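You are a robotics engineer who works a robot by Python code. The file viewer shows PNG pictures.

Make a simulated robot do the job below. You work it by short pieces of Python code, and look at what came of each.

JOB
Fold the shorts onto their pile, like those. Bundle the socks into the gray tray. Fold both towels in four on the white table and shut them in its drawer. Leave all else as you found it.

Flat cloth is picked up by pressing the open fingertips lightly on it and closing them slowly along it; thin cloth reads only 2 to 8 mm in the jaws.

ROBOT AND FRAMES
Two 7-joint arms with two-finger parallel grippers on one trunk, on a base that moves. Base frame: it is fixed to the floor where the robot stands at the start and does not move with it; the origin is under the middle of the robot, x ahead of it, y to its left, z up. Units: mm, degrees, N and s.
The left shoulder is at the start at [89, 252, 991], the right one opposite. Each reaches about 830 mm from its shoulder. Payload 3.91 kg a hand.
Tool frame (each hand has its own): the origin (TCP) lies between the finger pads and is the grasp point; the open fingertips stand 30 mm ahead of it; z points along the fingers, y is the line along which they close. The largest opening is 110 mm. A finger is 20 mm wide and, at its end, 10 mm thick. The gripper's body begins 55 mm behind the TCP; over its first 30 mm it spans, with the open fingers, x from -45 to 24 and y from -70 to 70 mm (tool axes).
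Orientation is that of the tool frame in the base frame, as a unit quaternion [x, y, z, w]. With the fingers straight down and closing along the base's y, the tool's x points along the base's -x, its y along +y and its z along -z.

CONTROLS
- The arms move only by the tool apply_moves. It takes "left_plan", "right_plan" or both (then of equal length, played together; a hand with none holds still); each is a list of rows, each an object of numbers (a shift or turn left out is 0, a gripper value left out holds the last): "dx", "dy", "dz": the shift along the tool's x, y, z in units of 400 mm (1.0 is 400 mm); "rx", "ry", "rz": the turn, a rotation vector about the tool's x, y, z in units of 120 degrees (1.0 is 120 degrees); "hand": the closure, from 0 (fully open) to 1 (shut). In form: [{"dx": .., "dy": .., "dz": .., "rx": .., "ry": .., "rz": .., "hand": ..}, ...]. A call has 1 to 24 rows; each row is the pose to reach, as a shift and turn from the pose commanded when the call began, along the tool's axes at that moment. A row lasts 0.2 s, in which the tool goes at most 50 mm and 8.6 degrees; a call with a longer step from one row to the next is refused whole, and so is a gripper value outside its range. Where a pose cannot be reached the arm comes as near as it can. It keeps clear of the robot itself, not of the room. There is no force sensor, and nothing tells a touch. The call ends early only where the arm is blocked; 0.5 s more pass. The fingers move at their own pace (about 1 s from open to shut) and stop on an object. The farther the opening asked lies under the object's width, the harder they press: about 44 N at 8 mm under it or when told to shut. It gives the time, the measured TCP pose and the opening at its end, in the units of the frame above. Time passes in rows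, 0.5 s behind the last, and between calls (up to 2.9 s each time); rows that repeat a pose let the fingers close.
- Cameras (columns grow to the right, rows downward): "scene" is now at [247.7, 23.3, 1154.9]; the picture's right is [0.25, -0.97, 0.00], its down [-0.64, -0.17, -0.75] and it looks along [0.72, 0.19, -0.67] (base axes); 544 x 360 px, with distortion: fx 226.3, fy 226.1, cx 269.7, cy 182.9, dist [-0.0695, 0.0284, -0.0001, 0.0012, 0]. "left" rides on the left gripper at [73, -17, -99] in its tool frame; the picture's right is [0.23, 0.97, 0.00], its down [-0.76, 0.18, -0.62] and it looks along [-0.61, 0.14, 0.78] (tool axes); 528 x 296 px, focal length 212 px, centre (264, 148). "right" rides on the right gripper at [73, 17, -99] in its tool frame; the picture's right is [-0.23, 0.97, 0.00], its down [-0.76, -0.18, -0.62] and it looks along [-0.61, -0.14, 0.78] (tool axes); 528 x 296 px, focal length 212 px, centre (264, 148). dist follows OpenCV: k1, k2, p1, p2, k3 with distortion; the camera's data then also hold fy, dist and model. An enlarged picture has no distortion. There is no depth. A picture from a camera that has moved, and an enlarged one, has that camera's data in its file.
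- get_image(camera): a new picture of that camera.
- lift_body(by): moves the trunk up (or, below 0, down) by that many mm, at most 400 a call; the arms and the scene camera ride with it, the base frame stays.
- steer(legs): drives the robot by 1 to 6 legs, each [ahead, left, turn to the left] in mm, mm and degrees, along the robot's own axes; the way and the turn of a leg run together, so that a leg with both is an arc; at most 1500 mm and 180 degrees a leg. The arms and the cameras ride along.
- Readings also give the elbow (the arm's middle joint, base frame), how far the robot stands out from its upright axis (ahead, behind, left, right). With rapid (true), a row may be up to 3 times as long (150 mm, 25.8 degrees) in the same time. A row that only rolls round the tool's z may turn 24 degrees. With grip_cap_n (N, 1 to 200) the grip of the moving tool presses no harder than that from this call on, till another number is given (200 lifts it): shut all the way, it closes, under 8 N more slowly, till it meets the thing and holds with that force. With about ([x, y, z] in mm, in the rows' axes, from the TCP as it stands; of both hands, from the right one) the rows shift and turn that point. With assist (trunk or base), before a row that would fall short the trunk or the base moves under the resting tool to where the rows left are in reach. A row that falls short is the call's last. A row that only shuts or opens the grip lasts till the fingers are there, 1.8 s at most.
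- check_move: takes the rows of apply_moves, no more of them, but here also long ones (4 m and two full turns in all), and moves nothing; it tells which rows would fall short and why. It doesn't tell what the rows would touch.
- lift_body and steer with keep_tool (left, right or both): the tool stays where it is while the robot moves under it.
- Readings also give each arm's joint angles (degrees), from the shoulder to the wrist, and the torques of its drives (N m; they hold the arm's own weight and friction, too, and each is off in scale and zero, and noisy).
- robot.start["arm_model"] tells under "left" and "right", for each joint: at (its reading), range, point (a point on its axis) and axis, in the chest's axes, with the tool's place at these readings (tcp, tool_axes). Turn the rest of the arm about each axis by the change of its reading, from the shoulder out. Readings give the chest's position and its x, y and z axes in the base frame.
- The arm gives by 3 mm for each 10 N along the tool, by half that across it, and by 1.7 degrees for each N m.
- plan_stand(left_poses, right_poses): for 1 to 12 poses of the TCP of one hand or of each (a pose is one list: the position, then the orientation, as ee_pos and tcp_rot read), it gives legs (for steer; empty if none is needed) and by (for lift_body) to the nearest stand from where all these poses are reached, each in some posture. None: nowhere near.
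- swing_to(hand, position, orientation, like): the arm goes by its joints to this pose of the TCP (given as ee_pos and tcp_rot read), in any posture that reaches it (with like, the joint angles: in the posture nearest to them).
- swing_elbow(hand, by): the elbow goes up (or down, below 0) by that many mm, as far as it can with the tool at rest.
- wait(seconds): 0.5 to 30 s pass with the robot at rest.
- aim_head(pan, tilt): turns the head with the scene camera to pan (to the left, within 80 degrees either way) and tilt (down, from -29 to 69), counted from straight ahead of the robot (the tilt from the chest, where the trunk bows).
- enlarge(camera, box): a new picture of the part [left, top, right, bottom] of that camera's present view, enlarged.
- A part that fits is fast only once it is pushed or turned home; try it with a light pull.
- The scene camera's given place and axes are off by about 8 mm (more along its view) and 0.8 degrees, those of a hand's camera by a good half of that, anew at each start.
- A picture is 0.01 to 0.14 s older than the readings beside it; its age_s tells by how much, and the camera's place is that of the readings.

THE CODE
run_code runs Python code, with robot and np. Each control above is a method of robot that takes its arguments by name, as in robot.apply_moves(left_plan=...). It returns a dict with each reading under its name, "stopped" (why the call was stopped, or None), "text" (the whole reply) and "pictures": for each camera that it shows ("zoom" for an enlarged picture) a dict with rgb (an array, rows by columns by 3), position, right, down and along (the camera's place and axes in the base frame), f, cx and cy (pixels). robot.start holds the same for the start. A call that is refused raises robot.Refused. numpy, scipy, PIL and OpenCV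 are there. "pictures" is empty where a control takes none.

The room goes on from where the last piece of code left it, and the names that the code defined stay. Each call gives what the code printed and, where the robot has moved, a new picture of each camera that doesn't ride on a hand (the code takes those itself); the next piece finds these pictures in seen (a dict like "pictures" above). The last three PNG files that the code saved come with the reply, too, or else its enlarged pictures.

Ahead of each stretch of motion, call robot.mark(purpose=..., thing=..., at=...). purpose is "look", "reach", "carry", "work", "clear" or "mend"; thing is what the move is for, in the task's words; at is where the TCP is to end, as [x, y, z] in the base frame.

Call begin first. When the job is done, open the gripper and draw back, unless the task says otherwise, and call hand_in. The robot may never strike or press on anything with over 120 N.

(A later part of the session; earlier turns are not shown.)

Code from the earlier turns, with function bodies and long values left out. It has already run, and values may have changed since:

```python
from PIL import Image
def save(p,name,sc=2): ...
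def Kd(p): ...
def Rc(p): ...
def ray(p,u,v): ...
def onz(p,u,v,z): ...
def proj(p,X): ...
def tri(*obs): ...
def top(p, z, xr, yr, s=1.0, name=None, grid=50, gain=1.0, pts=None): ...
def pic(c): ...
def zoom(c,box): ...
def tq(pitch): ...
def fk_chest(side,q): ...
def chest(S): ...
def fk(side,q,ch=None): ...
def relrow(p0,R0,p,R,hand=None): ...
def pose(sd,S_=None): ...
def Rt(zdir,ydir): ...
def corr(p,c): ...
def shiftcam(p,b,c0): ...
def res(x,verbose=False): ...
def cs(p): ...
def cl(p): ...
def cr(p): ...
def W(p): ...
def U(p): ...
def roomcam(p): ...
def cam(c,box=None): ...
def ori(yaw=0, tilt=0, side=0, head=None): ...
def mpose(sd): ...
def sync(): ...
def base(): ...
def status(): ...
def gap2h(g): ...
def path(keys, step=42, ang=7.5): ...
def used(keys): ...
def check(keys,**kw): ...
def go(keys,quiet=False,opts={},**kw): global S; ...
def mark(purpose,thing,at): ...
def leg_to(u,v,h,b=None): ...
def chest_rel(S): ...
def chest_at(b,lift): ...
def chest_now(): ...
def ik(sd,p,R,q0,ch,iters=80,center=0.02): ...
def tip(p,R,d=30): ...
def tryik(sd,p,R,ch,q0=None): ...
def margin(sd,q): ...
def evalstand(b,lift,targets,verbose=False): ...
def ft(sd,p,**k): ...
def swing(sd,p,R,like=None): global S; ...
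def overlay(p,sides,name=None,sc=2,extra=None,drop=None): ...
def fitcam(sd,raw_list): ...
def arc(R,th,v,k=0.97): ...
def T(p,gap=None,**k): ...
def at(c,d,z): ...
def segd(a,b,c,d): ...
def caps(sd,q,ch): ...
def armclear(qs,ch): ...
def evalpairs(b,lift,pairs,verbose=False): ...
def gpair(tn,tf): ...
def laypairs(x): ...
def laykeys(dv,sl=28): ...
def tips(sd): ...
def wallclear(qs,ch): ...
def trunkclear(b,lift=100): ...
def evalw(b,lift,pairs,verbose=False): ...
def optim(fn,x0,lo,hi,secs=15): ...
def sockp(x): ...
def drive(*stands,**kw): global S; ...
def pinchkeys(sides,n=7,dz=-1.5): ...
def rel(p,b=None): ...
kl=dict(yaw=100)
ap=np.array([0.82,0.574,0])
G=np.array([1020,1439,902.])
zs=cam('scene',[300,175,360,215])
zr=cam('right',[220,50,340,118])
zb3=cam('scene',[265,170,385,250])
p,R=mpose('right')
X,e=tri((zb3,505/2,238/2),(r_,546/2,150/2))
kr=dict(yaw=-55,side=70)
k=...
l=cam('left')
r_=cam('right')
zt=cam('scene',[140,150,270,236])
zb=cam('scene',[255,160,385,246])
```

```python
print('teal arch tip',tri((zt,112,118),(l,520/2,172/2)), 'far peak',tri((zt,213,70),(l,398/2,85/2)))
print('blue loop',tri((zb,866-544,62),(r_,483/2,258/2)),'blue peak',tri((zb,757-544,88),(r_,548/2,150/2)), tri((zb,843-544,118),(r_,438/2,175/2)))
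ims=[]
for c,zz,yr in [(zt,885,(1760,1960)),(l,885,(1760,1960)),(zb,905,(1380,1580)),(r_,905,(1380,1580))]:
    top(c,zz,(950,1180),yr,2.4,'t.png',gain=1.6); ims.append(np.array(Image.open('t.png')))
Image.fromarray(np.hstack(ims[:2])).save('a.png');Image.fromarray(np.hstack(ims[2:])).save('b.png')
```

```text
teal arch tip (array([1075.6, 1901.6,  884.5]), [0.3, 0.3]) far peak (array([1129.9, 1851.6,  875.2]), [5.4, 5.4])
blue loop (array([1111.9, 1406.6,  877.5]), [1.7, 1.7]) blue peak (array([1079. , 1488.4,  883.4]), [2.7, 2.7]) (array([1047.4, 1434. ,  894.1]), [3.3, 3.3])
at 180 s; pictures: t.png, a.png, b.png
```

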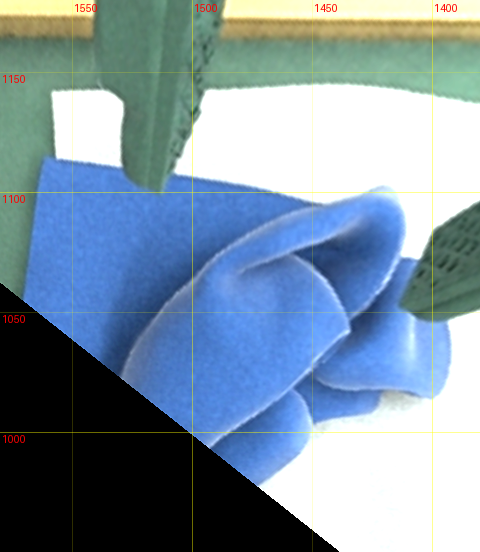

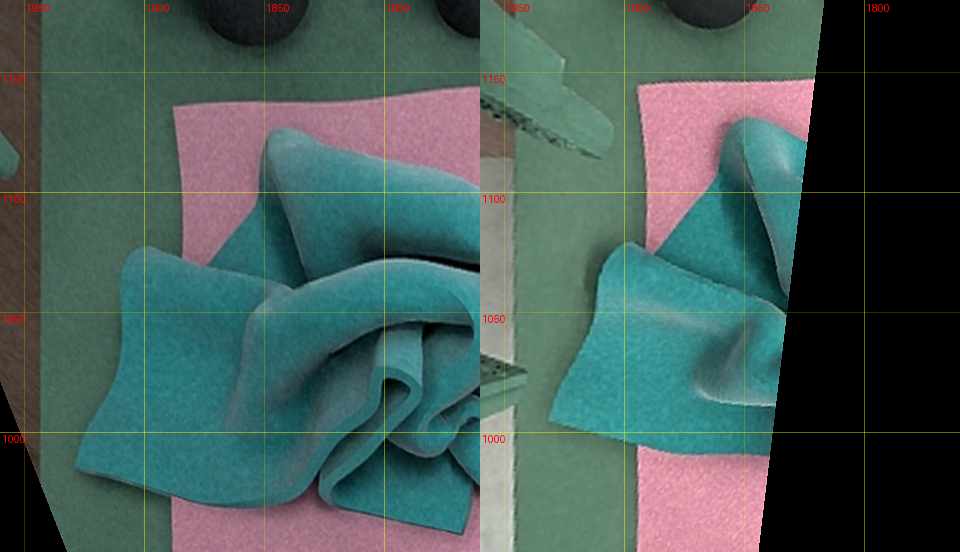

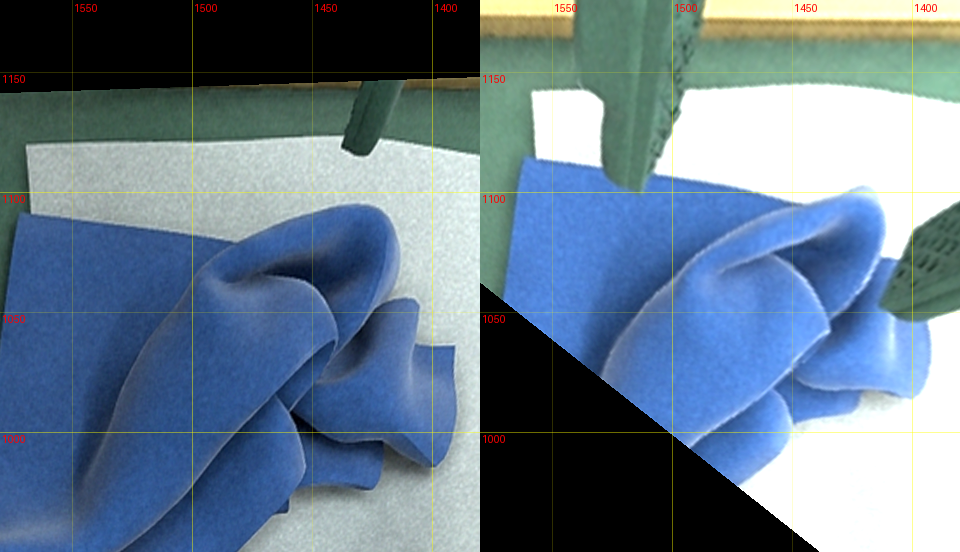

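```python
kl=dict(yaw=68);kr=dict(yaw=-52)
k=[dict(left=T([1062,1884,905],gap=48,**kl),right=T([1086,1438,925],gap=52,**kr)),
   dict(left=T([1062,1884,866],**kl),right=T([1086,1438,874],**kr),n=3)]
if check(k):
    mark("reach","towels",k[-1]['right'][0]); go(k)
    l=cam('left'); r_=cam('right')
    go(pinchkeys(['left','right'],n=6,dz=1))
    l2=cam('left'); r2=cam('right')
    Image.fromarray(np.vstack([np.hstack([l['rgb'],r_['rgb']]),np.hstack([l2['rgb'],r2['rgb']])])).save('a.png')
```

```text
7 rows: every row is in reach
t 182.3 stopped None base [ 536.5 1594.1    0.8] trunk [-484.0, 30.0] out [600.0, 280.0, 530.0, 440.0]
  left [1061.4 1884.2  895.7] err [-0.6  0.2 -0.3] 0.1 gap 48.5 q [77.5, 41.3, -73.1, 81.7, -109.3, 85.9, -74.6] elb [ 802.4 2047.6 1117.9] tq [18.74, 2.55, 7.96, 3.05]
  right [1085.9 1438.5  906.5] err [-0.1  0.5  2.5] 0.2 gap 52.0 q [78.4, 24.7, -70.8, 74.9, -114.6, 91.2, -81.1] elb [ 856.5 1232.7 1103.1] tq [19.33, 0.66, 9.6, 2.68]
t 190.7 stopped None base [ 536.5 1594.1    0.8] trunk [-484.0, 30.0] out [600.0, 280.0, 530.0, 440.0]
  left [1061.8 1883.7  899. ] err [-0.2 -0.3  0.5] 0.2 gap 4.8 q [77.7, 41.4, -73.0, 82.2, -109.2, 86.2, -74.4] elb [ 802.6 2048.5 1119.1] tq [19.14, 2.35, 8.07, 2.5]
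  right [1085.9 1437.5  906.6] err [-0.1 -0.5  0.1] 0.3 gap 7.5 q [78.4, 24.9, -70.6, 75.0, -114.2, 91.2, -81.3] elb [ 856.5 1231.9 1103. ] tq [22.14, 1.17, 11.24, 4.43]
at 191 s; pictures: scene, a.png
```

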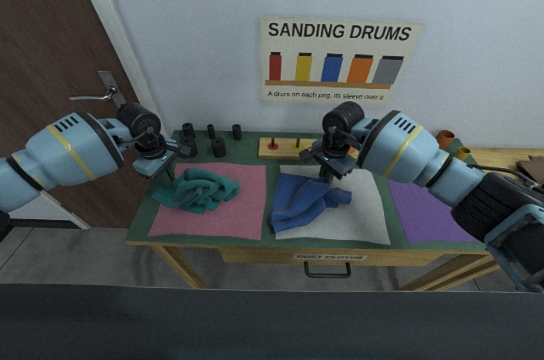

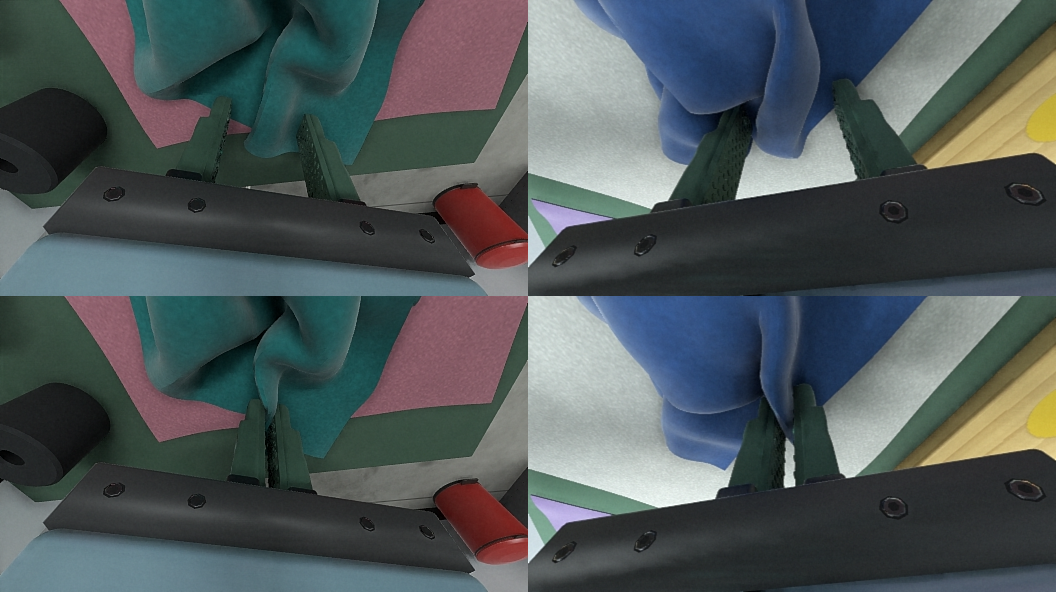

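```python
k=[dict(left=T([1060,1860,930],yaw=68),right=T([1070,1455,940],yaw=-52),step=25),
   dict(left=T([1050,1815,1080],yaw=50,tilt=5),right=T([1040,1480,1090],yaw=-40,tilt=5),step=30)]
if check(k):
    mark("carry","towels",k[-1]['right'][0]); go(k)
s=cam('scene'); save(s,'a.png')
```

```text
9 rows: every row is in reach
t 193.0 stopped None base [ 536.5 1594.1    0.8] trunk [-484.0, 30.0] out [570.0, 280.0, 500.0, 440.0]
  left [1049.  1812.6 1109.1] err [ 0.7 -0.4 -0.8] 0.2 gap 4.8 q [105.1, 37.5, -79.4, 93.1, -93.6, 102.2, -75.8] elb [ 840.7 2029.5 1240. ] tq [19.95, -0.48, 8.49, 0.81]
  right [1038.4 1481.8 1119.5] err [ 0.4  0.1 -0.4] 0.1 gap 7.2 q [108.2, 26.4, -81.8, 92.1, -91.0, 101.2, -73.8] elb [ 880.9 1225.8 1255.1] tq [22.07, -0.73, 13.63, 1.45]
at 193 s; pictures: scene, a.png
```

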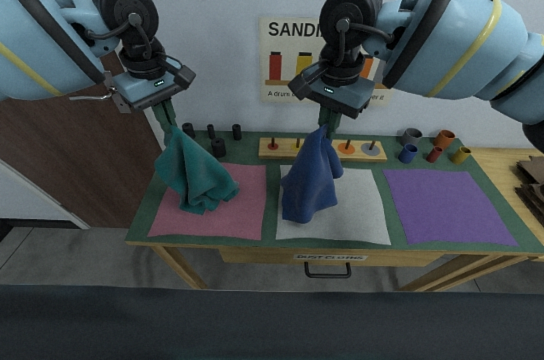

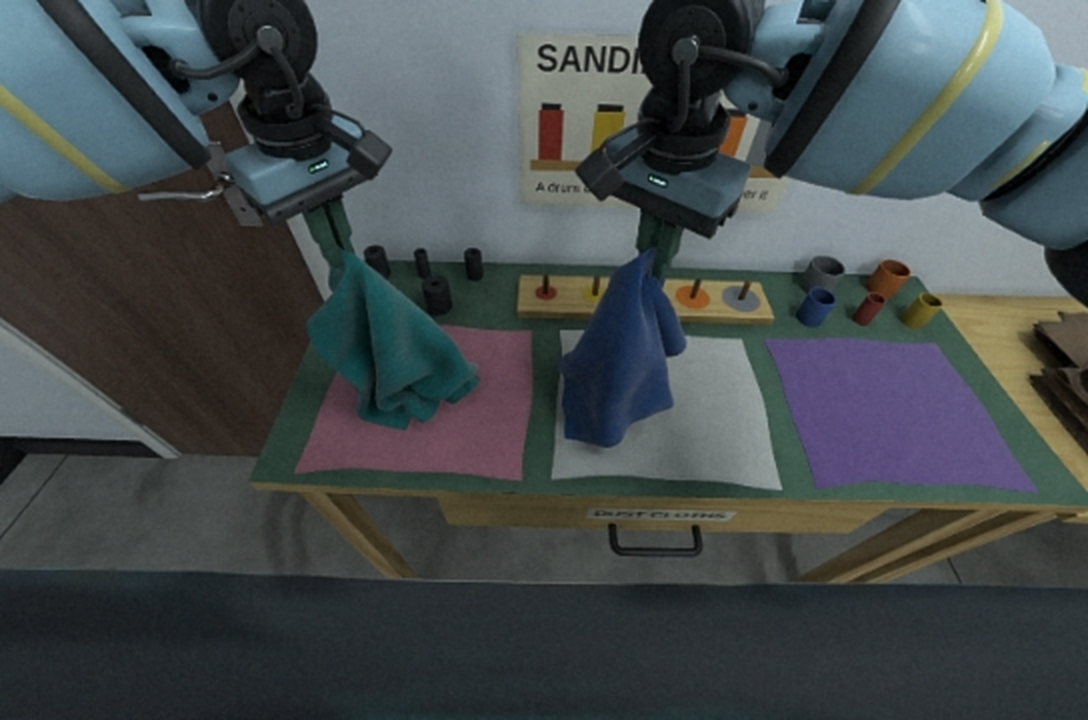

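```python
k=[dict(left=T([1045,1800,1240],yaw=25,tilt=25),right=T([1030,1470,1250],yaw=-20,tilt=25),step=35),
   dict(left=T([1035,1785,1400],yaw=0,tilt=55),right=T([1025,1445,1400],yaw=0,tilt=55),step=35)]
if check(k):
    mark("carry","towels",k[-1]['right'][0]); go(k)
s=cam('scene'); save(s,'a.png')
```

```text
11 rows: every row is in reach
t 198.7 stopped None base [ 536.6 1594.1    0.8] trunk [-484.0, 30.0] out [510.0, 280.0, 520.0, 500.0]
  left [1011.7 1784.9 1417.1] err [ 1.2 -0.1 -0.1] 0.2 gap 4.5 q [142.5, 42.2, -81.0, 108.8, -102.1, 91.1, -115.0] elb [ 765.5 2050.7 1399. ] tq [14.54, -2.58, 7.06, -3.29]
  right [1001.3 1445.4 1417. ] err [ 0.9  0.4 -0.2] 0.2 gap 6.8 q [143.4, 37.8, -80.4, 109.9, -102.4, 94.6, -108.8] elb [ 786.7 1164.8 1411. ] tq [15.74, -1.81, 10.67, -2.27]
at 199 s; pictures: scene, a.png
```

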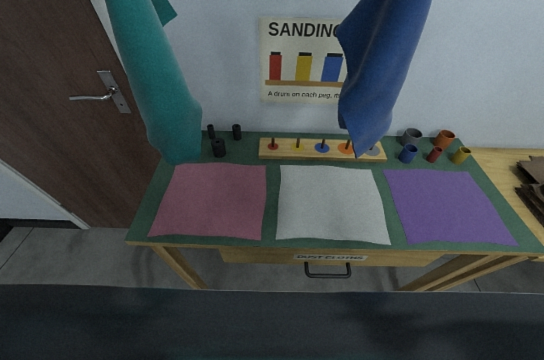

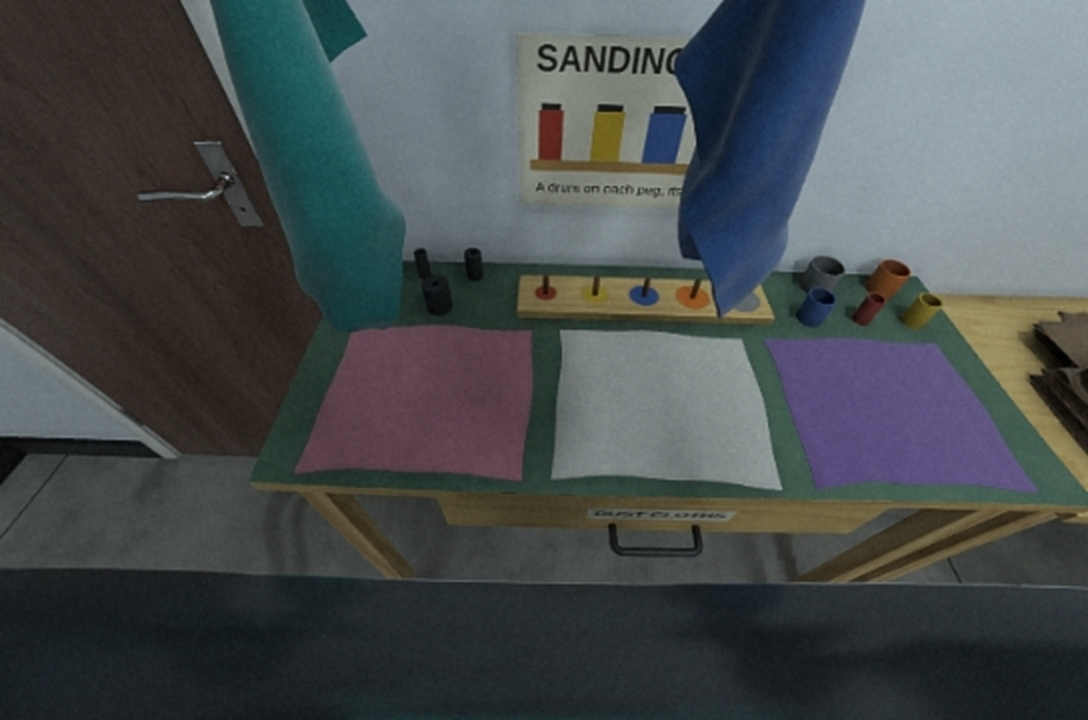

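```python
mark("carry","towels",[850,290,1417])
drive((400,850,0),(350,110,0))
S=robot.aim_head(pan=0,tilt=30)
s=cam('scene'); save(s,'a.png'); save(cam('left'),'b.png');save(cam('right'),'c.png')
```

```text
t 212.6 stopped None base [347.3 100.    0.1] trunk [-484.0, 30.0] out [500.0, 280.0, 520.0, 500.0]
  left [ 823.3  284.7 1417. ] err [0. 0. 0.] 0.0 gap 4.5 q [142.5, 42.2, -81.0, 108.9, -102.1, 91.2, -114.8] elb [ 583.  554. 1399.] tq [13.84, -2.62, 7.17, -3.04]
  right [ 807.5  -55.  1416.9] err [0. 0. 0.] 0.0 gap 6.8 q [143.3, 37.8, -80.4, 110.0, -102.4, 94.6, -108.8] elb [ 587.8 -332.1 1411. ] tq [15.39, -1.7, 10.82, -2.27]
at 215 s; pictures: scene, a.png, b.png, c.png
```

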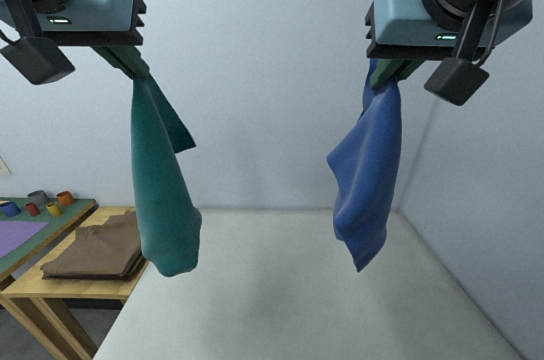

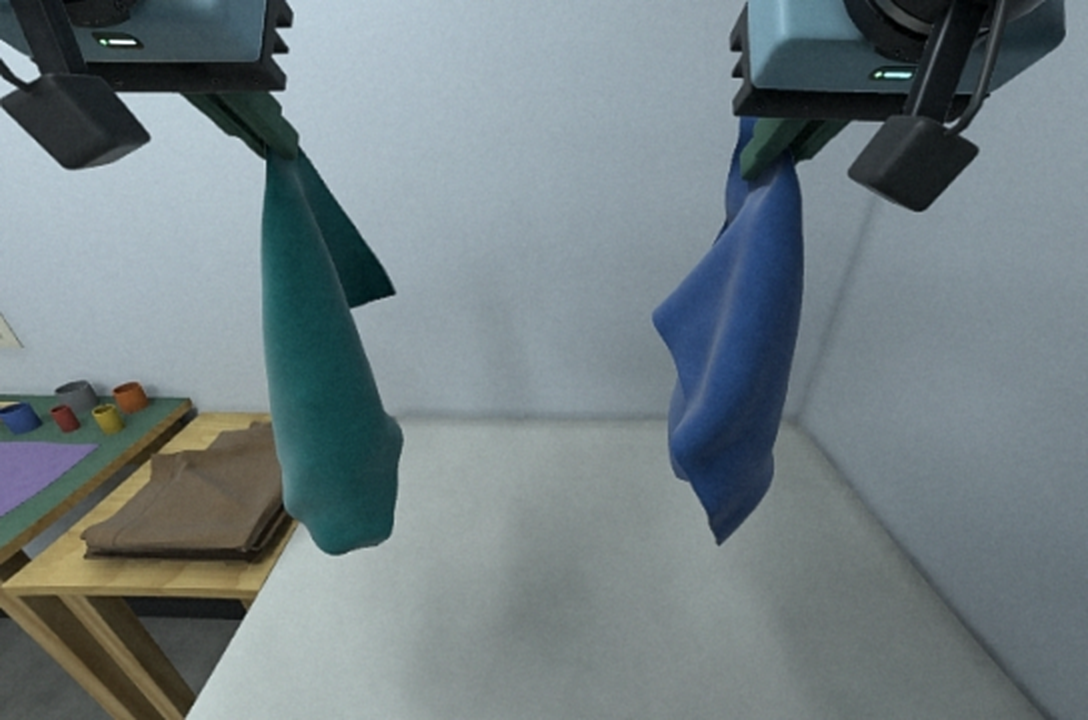

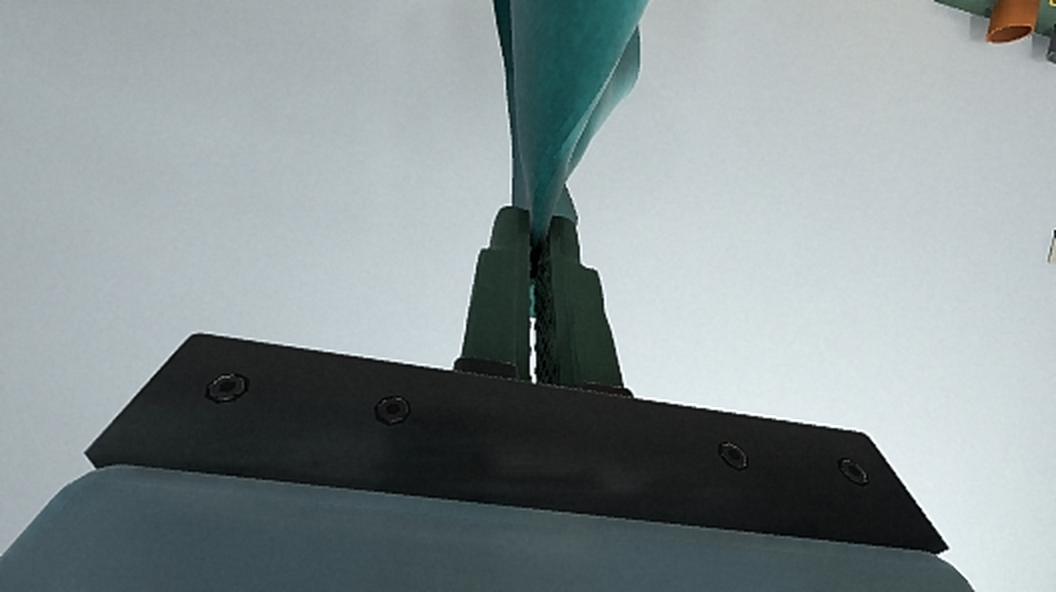

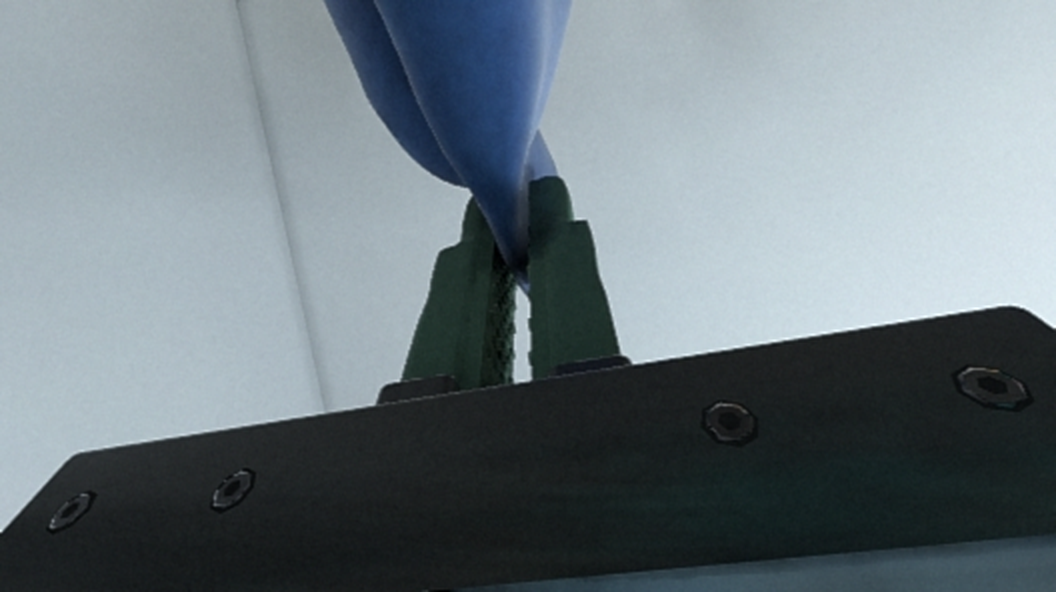

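```python
k=[dict(right=T([1030,-270,1240],yaw=-30,tilt=50),step=40),dict(right=T([940,-290,1130],yaw=-35,tilt=45),step=30),
   dict(right=T([820,-300,980],yaw=-40,tilt=38),step=30),dict(right=T([720,-300,850],yaw=-40,tilt=35),step=30)]
print(evalw(base(),234,[[('right',)+k_['right'][:2]] for k_ in k],True)); check(k)
z=cam('scene',[290,50,430,290]); save(z,'a.png',2); z=cam('scene',[100,50,240,290]); save(z,'b.png',2)
```

```text
trunk 148.91547764171912
   right [1010.1 -258.5 1259.3] err 0.0 0.0 q [ 127.   41.  -99.   79. -121.   79. -111.] elb [ 628. -349. 1329.] m 36
   clear 999 wall 63
   right [ 922.6 -277.8 1151.2] err 0.0 0.0 q [ 120.   55. -100.  104. -126.   85.  -95.] elb [ 584. -408. 1281.] m 30
   clear 999 wall 4
   right [ 805.9 -288.1 1003.6] err 0.0 0.0 q [ 101.   68. -101.  124. -137.   86.  -78.] elb [ 528. -449. 1216.] m 20
   clear 999 wall -37
   right [ 706.8 -288.9  874.6] err 0.0 0.0 q [  74.   73. -100.  130. -158.   80.  -65.] elb [ 484. -461. 1162.] m 6
   clear 999 wall -49
-24.354695307254474
27 rows: every row is in reach
at 215 s; pictures: scene, a.png, b.png
```

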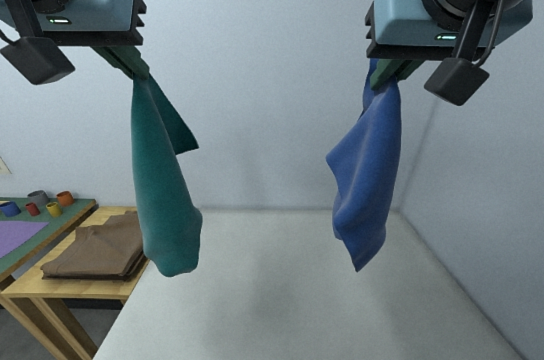

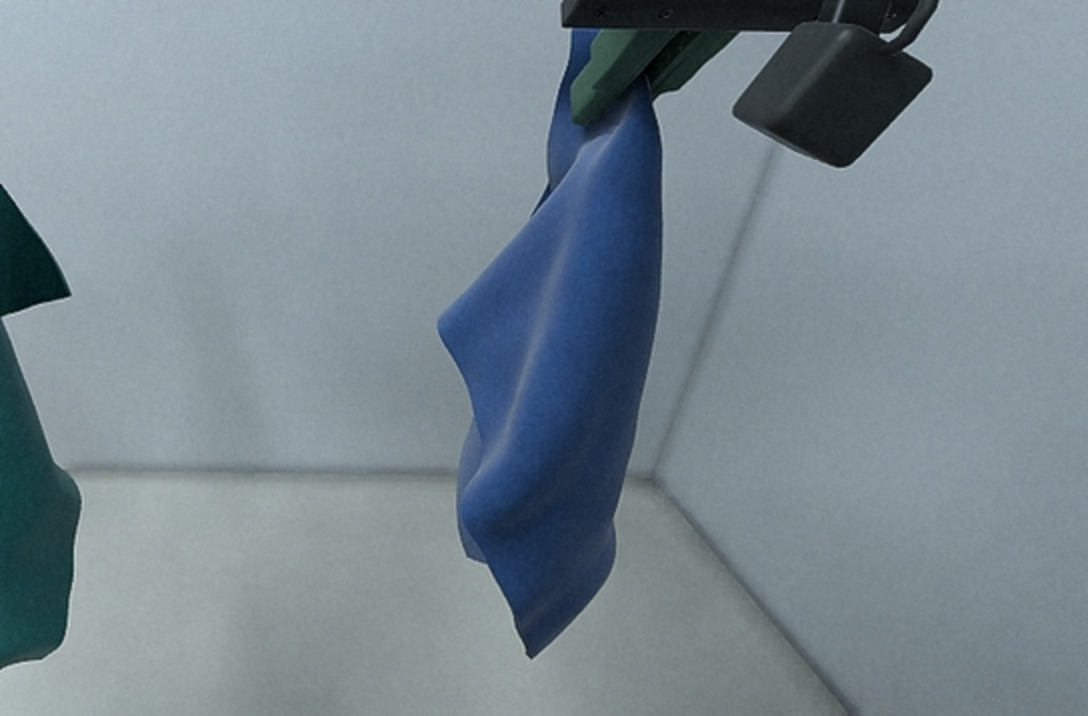

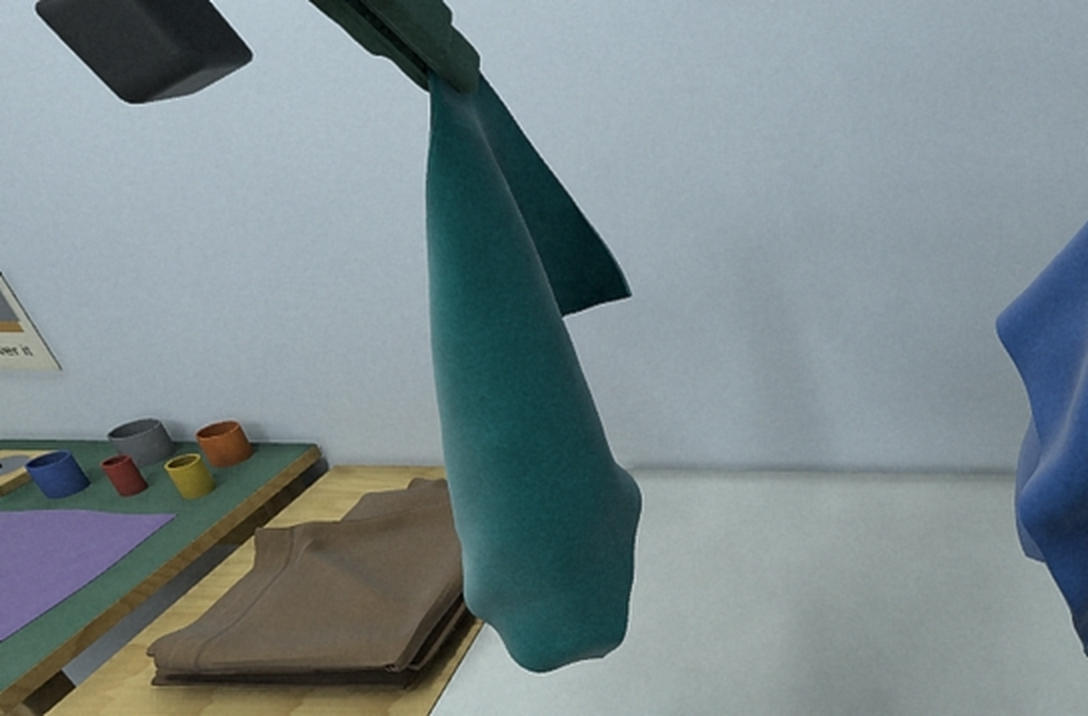

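```python
mark("carry","towels",[740,-280,875])
drive((375,190,0))
k=[dict(right=T([1060,-240,1240],yaw=-30,tilt=50),step=40),dict(right=T([960,-262,1130],yaw=-35,tilt=45),step=30),
   dict(right=T([835,-280,980],yaw=-40,tilt=38),step=30),dict(right=T([725,-290,846],yaw=-40,tilt=35),step=30)]
k2=[dict(right=T([725,-290,848],yaw=-40,tilt=35,gap=40),n=3),dict(right=T([705,-265,920],yaw=-35,tilt=35,gap=50),n=2)]
if evalw(base(),234,[[('right',)+k_['right'][:2]] for k_ in k+k2])>0 and check(k+k2):
    go(k); mark("clear","towels",k2[-1]['right'][0]); go(k2)
save(cam('scene'),'a.png'); save(cam('right'),'b.png')
```

```text
t 217.3 stopped None base [372.5 191.6  -0.5] trunk [-484.0, 30.0] out [500.0, 280.0, 520.0, 500.0]
  left [ 852.   370.8 1417. ] err [0. 0. 0.] 0.0 gap 4.5 q [142.5, 42.2, -81.0, 108.9, -102.1, 91.2, -114.8] elb [ 612.8  642.1 1399. ] tq [14.09, -2.63, 7.0, -3.46]
  right [ 834.6   31.6 1417. ] err [0. 0. 0.] 0.0 gap 6.8 q [143.3, 37.8, -80.4, 110.0, -102.4, 94.6, -108.8] elb [ 613.8 -244.7 1411.2] tq [16.05, -1.72, 11.05, -2.06]
33 rows: every row is in reach
t 224.0 stopped None base [372.5 191.7  -0.5] trunk [-484.0, 30.0] out [500.0, 280.0, 520.0, 650.0]
  left [ 851.2  370.  1417.3] err [-0.8 -0.8  0.3] 0.0 gap 4.5 q [142.5, 42.2, -81.0, 108.9, -102.1, 91.2, -114.8] elb [ 612.9  642.1 1399.1] tq [14.04, -3.25, 6.81, -3.06]
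  right [ 711.9 -279.3  870.3] err [ 0.  -0.4 -0.3] 0.2 gap 6.5 q [85.9, 84.3, -114.6, 126.8, -159.9, 65.2, -69.3] elb [ 449.9 -390.9 1200.1] tq [8.78, 4.85, 9.68, 3.41]
t 230.6 stopped None base [372.5 191.8  -0.5] trunk [-484.0, 30.0] out [500.0, 280.0, 520.0, 650.0]
  left [ 851.8  370.  1416.7] err [-0.2 -0.8 -0.3] 0.0 gap 4.5 q [142.4, 42.3, -81.0, 109.0, -102.1, 91.1, -114.8] elb [ 612.9  642.1 1399.1] tq [14.2, -3.02, 7.08, -3.06]
  right [ 690.8 -255.7  944.4] err [-0.1 -0.6 -0.2] 0.3 gap 49.5 q [89.9, 93.5, -107.9, 140.4, -152.6, 71.1, -80.8] elb [ 402.7 -396.1 1220.1] tq [6.93, 2.84, 10.55, 2.96]
at 231 s; pictures: scene, a.png, b.png
```

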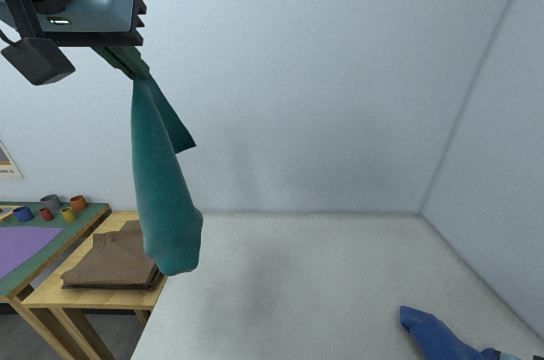

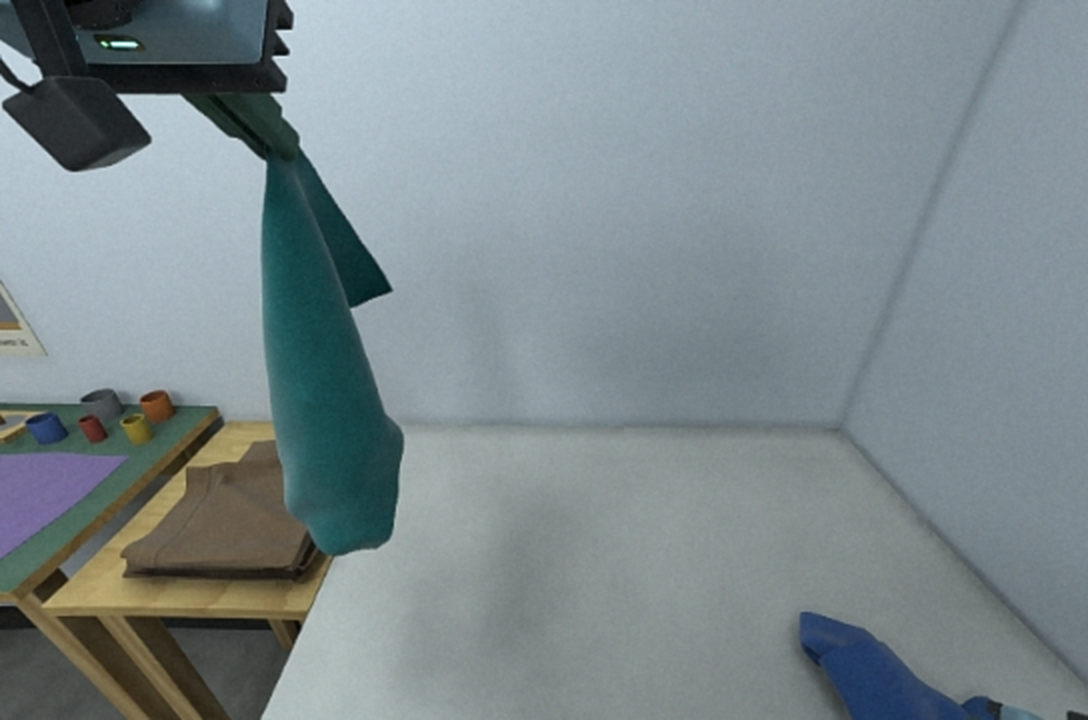

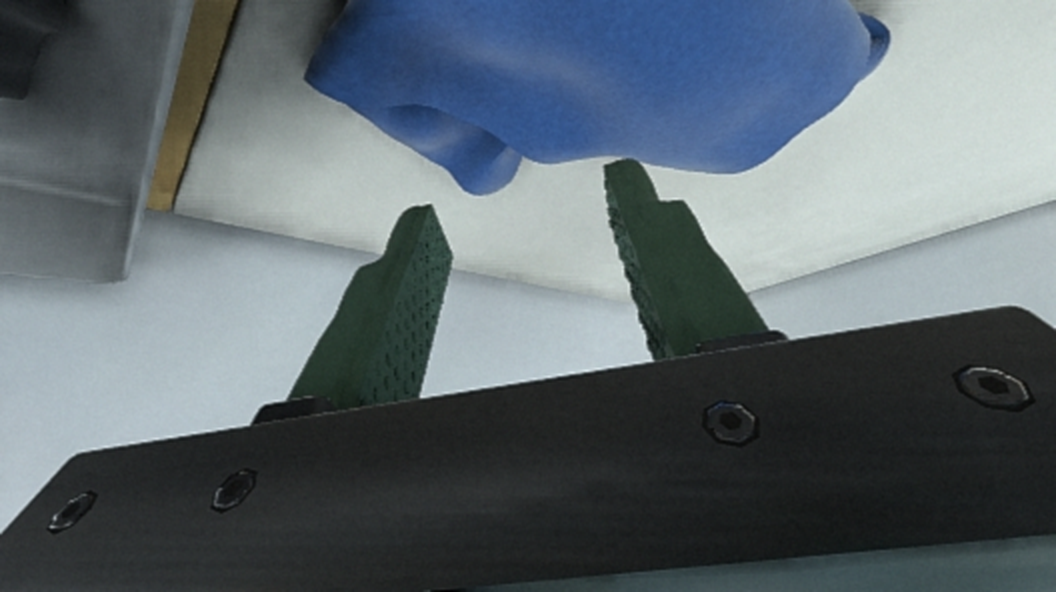

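```python
def side_ori(sd,az,el=0):
    # fingers point along azimuth az (deg from +u), raised by el; closing direction horizontal; camera on top
    z=np.array([np.cos(np.radians(az))*np.cos(np.radians(el)),np.sin(np.radians(az))*np.cos(np.radians(el)),np.sin(np.radians(el))])
    y=np.array([np.sin(np.radians(az)),-np.cos(np.radians(az)),0]); return Rt(z,y)
def TR(p,R,gap=None): return (tip(p,R),R,gap)
R_=side_ori('right',70); print(R_[:,0], ori(yaw=-110,tilt=-90)[:,0]*100)
k=[dict(right=T([720,-170,1050],yaw=-60,tilt=10,gap=60),left=T([880,300,1390],yaw=-25,tilt=55)),
   dict(right=TR([800,40,1230],R_,60),left=T([880,250,1380],yaw=-55,tilt=55))]
print(evalw(base(),234,[[('left',)+k_['left'][:2],('right',)+k_['right'][:2]] for k_ in k],True)); check(k)
```

```text
[-0.  0.  1.] [  0.   0. 100.]
trunk 199.1605990409879
   left [ 857.7  310.4 1407.2] err 0.0 0.0 q [ 134.   41.  -74.  107.  -97.   78. -132.] elb [ 636.  637. 1372.] m 36
   right [ 717.4 -165.5 1079.5] err 0.0 0.0 q [114.  75. -94. 132. -93.  97. -64.] elb [ 507. -376. 1248.] m 12
   clear 392 wall 36
   left [ 865.9  270.1 1397.2] err 0.0 0.0 q [ 120.   37.  -61.   98.  -83.   72. -166.] elb [ 671.  621. 1321.] m 6
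   right [ 789.7   11.8 1230. ] err 0.0 0.0 q [ 90.  76. -74. 126. -11.  21. -80.] elb [ 500. -378. 1212.] m 18
   clear 340 wall 34
5.976693567950306
20 rows: every row is in reach
at 232 s; pictures: scene
```

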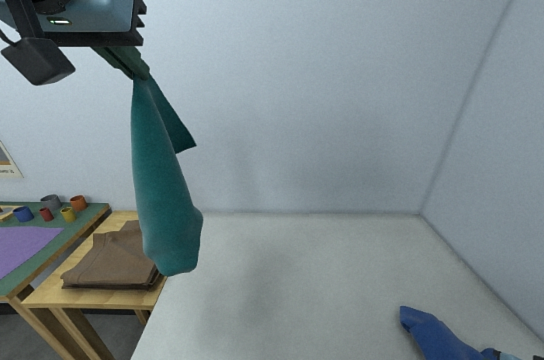

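```python
s=cam('scene'); o,w=ray(s,392/2,291/2); print([o+w*(uu-o[0])/w[0] for uu in (880,940,1000)])
k=[dict(right=T([720,-170,1050],yaw=-60,tilt=10,gap=60),left=T([880,320,1390],yaw=-20,tilt=55)),
   dict(right=TR([800,20,1260],side_ori('right',60),60),left=T([880,270,1380],yaw=-45,tilt=55))]
if check(k):
    mark("reach","towels",[900,150,1260]); go(k)
s=cam('scene'); r_=cam('right'); save(s,'a.png'); save(r_,'b.png')
```

```text
[array([ 880. ,  305.5, 1293. ]), array([ 940. ,  325.6, 1271.2]), array([1000. ,  345.7, 1249.3])]
20 rows: every row is in reach
t 237.0 stopped None base [372.4 191.7  -0.5] trunk [-484.0, 30.0] out [520.0, 280.0, 530.0, 650.0]
  left [ 862.5  286.8 1397.2] err [-0.1 -0.5 -0. ] 0.2 gap 4.5 q [128.6, 41.8, -71.8, 102.7, -84.8, 67.7, -154.6] elb [ 643.7  640.3 1350.9] tq [16.5, -1.87, 7.75, -1.83]
  right [ 784.8   -6.3 1258.9] err [-0.2 -0.3 -1.1] 0.2 gap 59.5 q [100.4, 81.9, -80.6, 132.9, -21.3, 10.4, -64.5] elb [ 472.1 -388.4 1232.2] tq [11.57, 0.6, 12.35, 1.83]
at 237 s; pictures: scene, a.png, b.png
```

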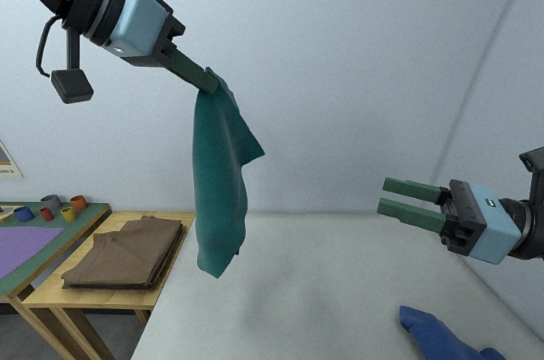

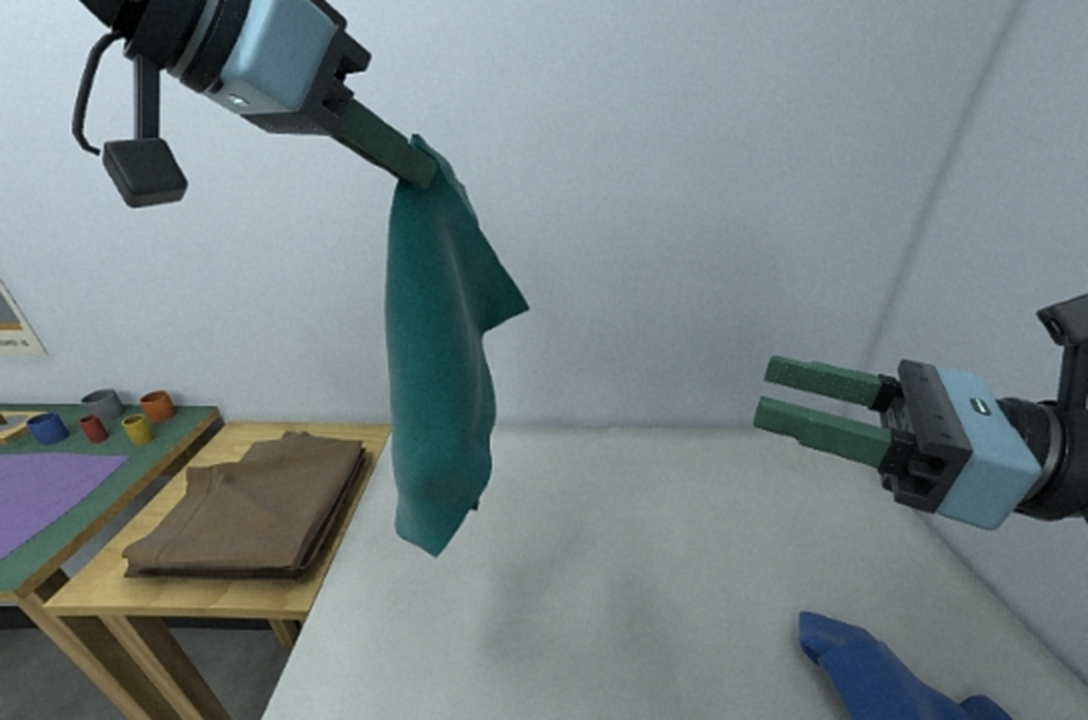

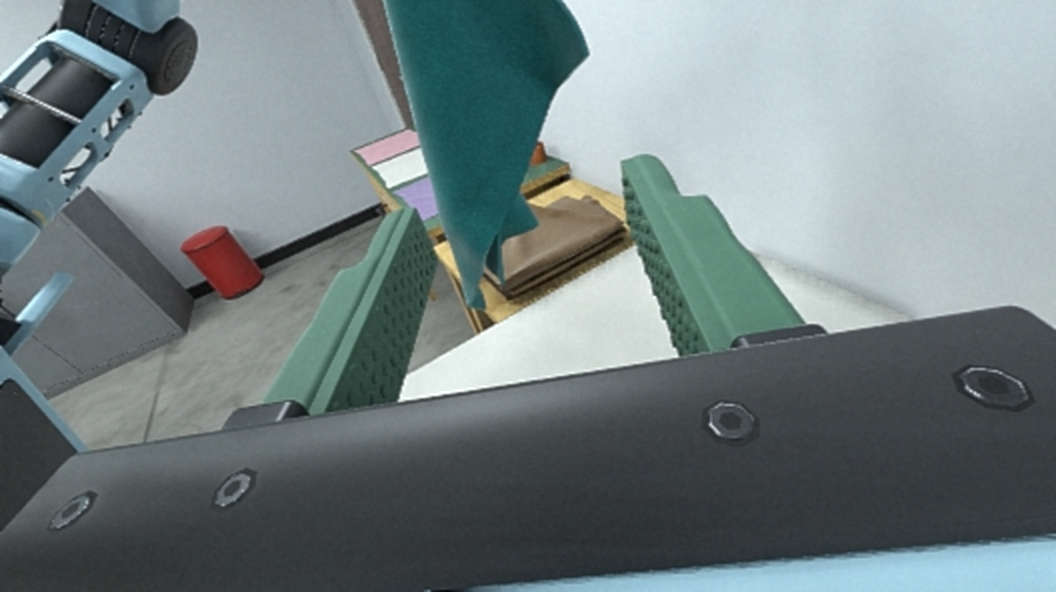

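```python
def epi(pa,ua,va,pb,poly):
    # point on ray a whose picture in b lies on the polyline
    o,w=ray(pa,ua,va); ts=np.linspace(120,900,1500); X=o+ts[:,None]*w; uv=proj(pb,X); poly=np.array(poly,float)
    d=np.full(len(ts),1e9)
    for a,b_ in zip(poly[:-1],poly[1:]):
        t=np.clip((uv-a)@(b_-a)/((b_-a)@(b_-a)),0,1); d=np.minimum(d,np.linalg.norm(uv-a-t[:,None]*(b_-a),axis=1))
    i=d.argmin(); return X[i],round(float(d[i]),1)
A,e=tri((s,528/2,308/2),(r_,588/2,53/2)); print(A,e)
print('low',tri((s,436/2,557/2),(r_,478/2,310/2)),tri((s,476/2,511/2),(r_,538/2,226/2)))
print('upper',epi(r_,572/2,14/2,s,np.array([(528,308),(500,262),(470,215)])/2))
print('lower',epi(s,500/2,323/2,r_,np.array([(588,53),(556,92),(545,120)])/2))
save(cam('scene',[170,55,290,290]),'a.png',2); save(cam('right',[170,0,330,170]),'b.png',2)
```

```text
[ 955.1  193.3 1253.2] [3.8, 3.8]
low (array([ 828.6,  286.9, 1029.5]), [3.3, 3.3]) (array([ 884. ,  248.7, 1088.4]), [37.8, 37.8])
upper (array([ 961.6,  213.1, 1280.5]), 0.0)
lower (array([ 947.5,  222.1, 1235.4]), 0.1)
at 238 s; pictures: a.png, b.png
```

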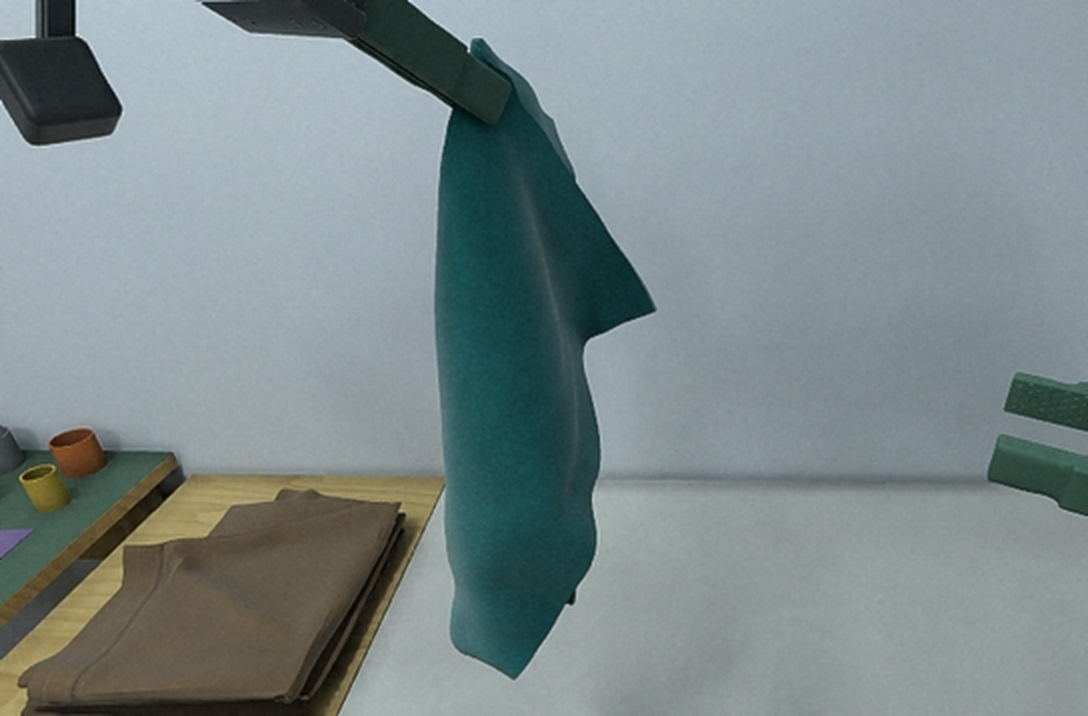

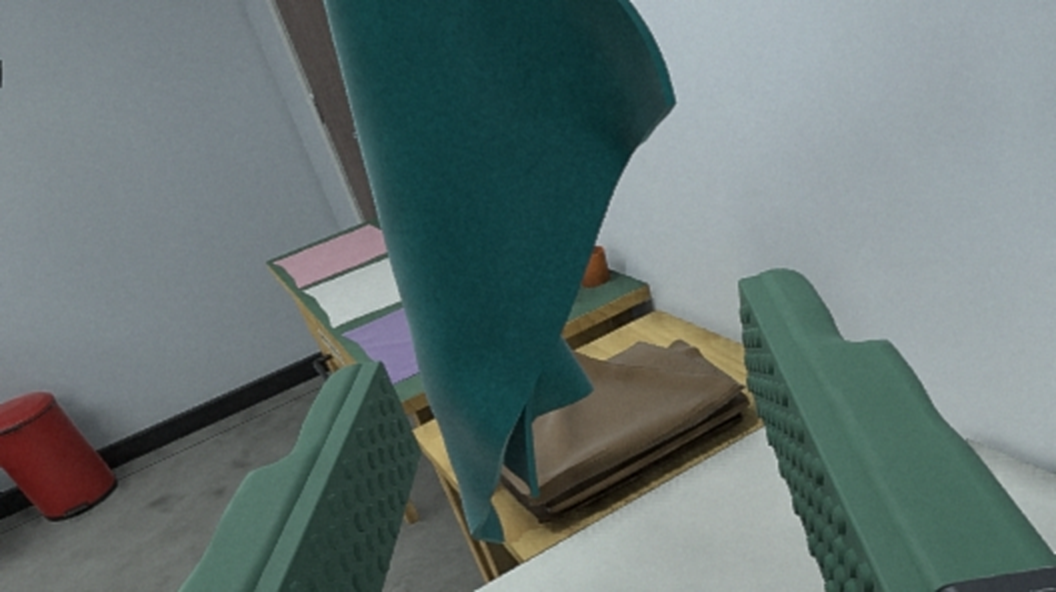

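```python
bis=np.array([0,0.985,0.17]); RA=Rt(bis,[0.96,0.06,-0.2])
k=[dict(right=TR(A-bis*45,RA,46)),dict(right=TR(A+bis*34,RA),step=25)]
if check(k):
    mark("reach","towels",k[-1]['right'][0]); go(k)
r_=cam('right'); z=cam('scene',[200,90,340,190]); save(z,'a.png'); save(r_,'b.png')
```

```text
10 rows: every row is in reach
t 240.3 stopped None base [372.5 191.7  -0.5] trunk [-484.0, 30.0] out [640.0, 280.0, 530.0, 440.0]
  left [ 862.6  286.4 1397.2] err [ 0. -1. -0.] 0.2 gap 4.5 q [128.8, 41.7, -71.7, 102.8, -84.8, 67.8, -154.5] elb [ 644.7  640.2 1351. ] tq [16.68, -2.61, 7.63, -1.82]
  right [ 955.5  196.4 1254.3] err [ 0.4 -0.8  0.5] 0.1 gap 46.0 q [94.4, 24.2, -73.9, 69.4, -6.5, 46.9, -76.2] elb [ 711.  -174.9 1185.8] tq [23.31, 0.91, 12.69, 2.73]
at 241 s; pictures: scene, a.png, b.png
```

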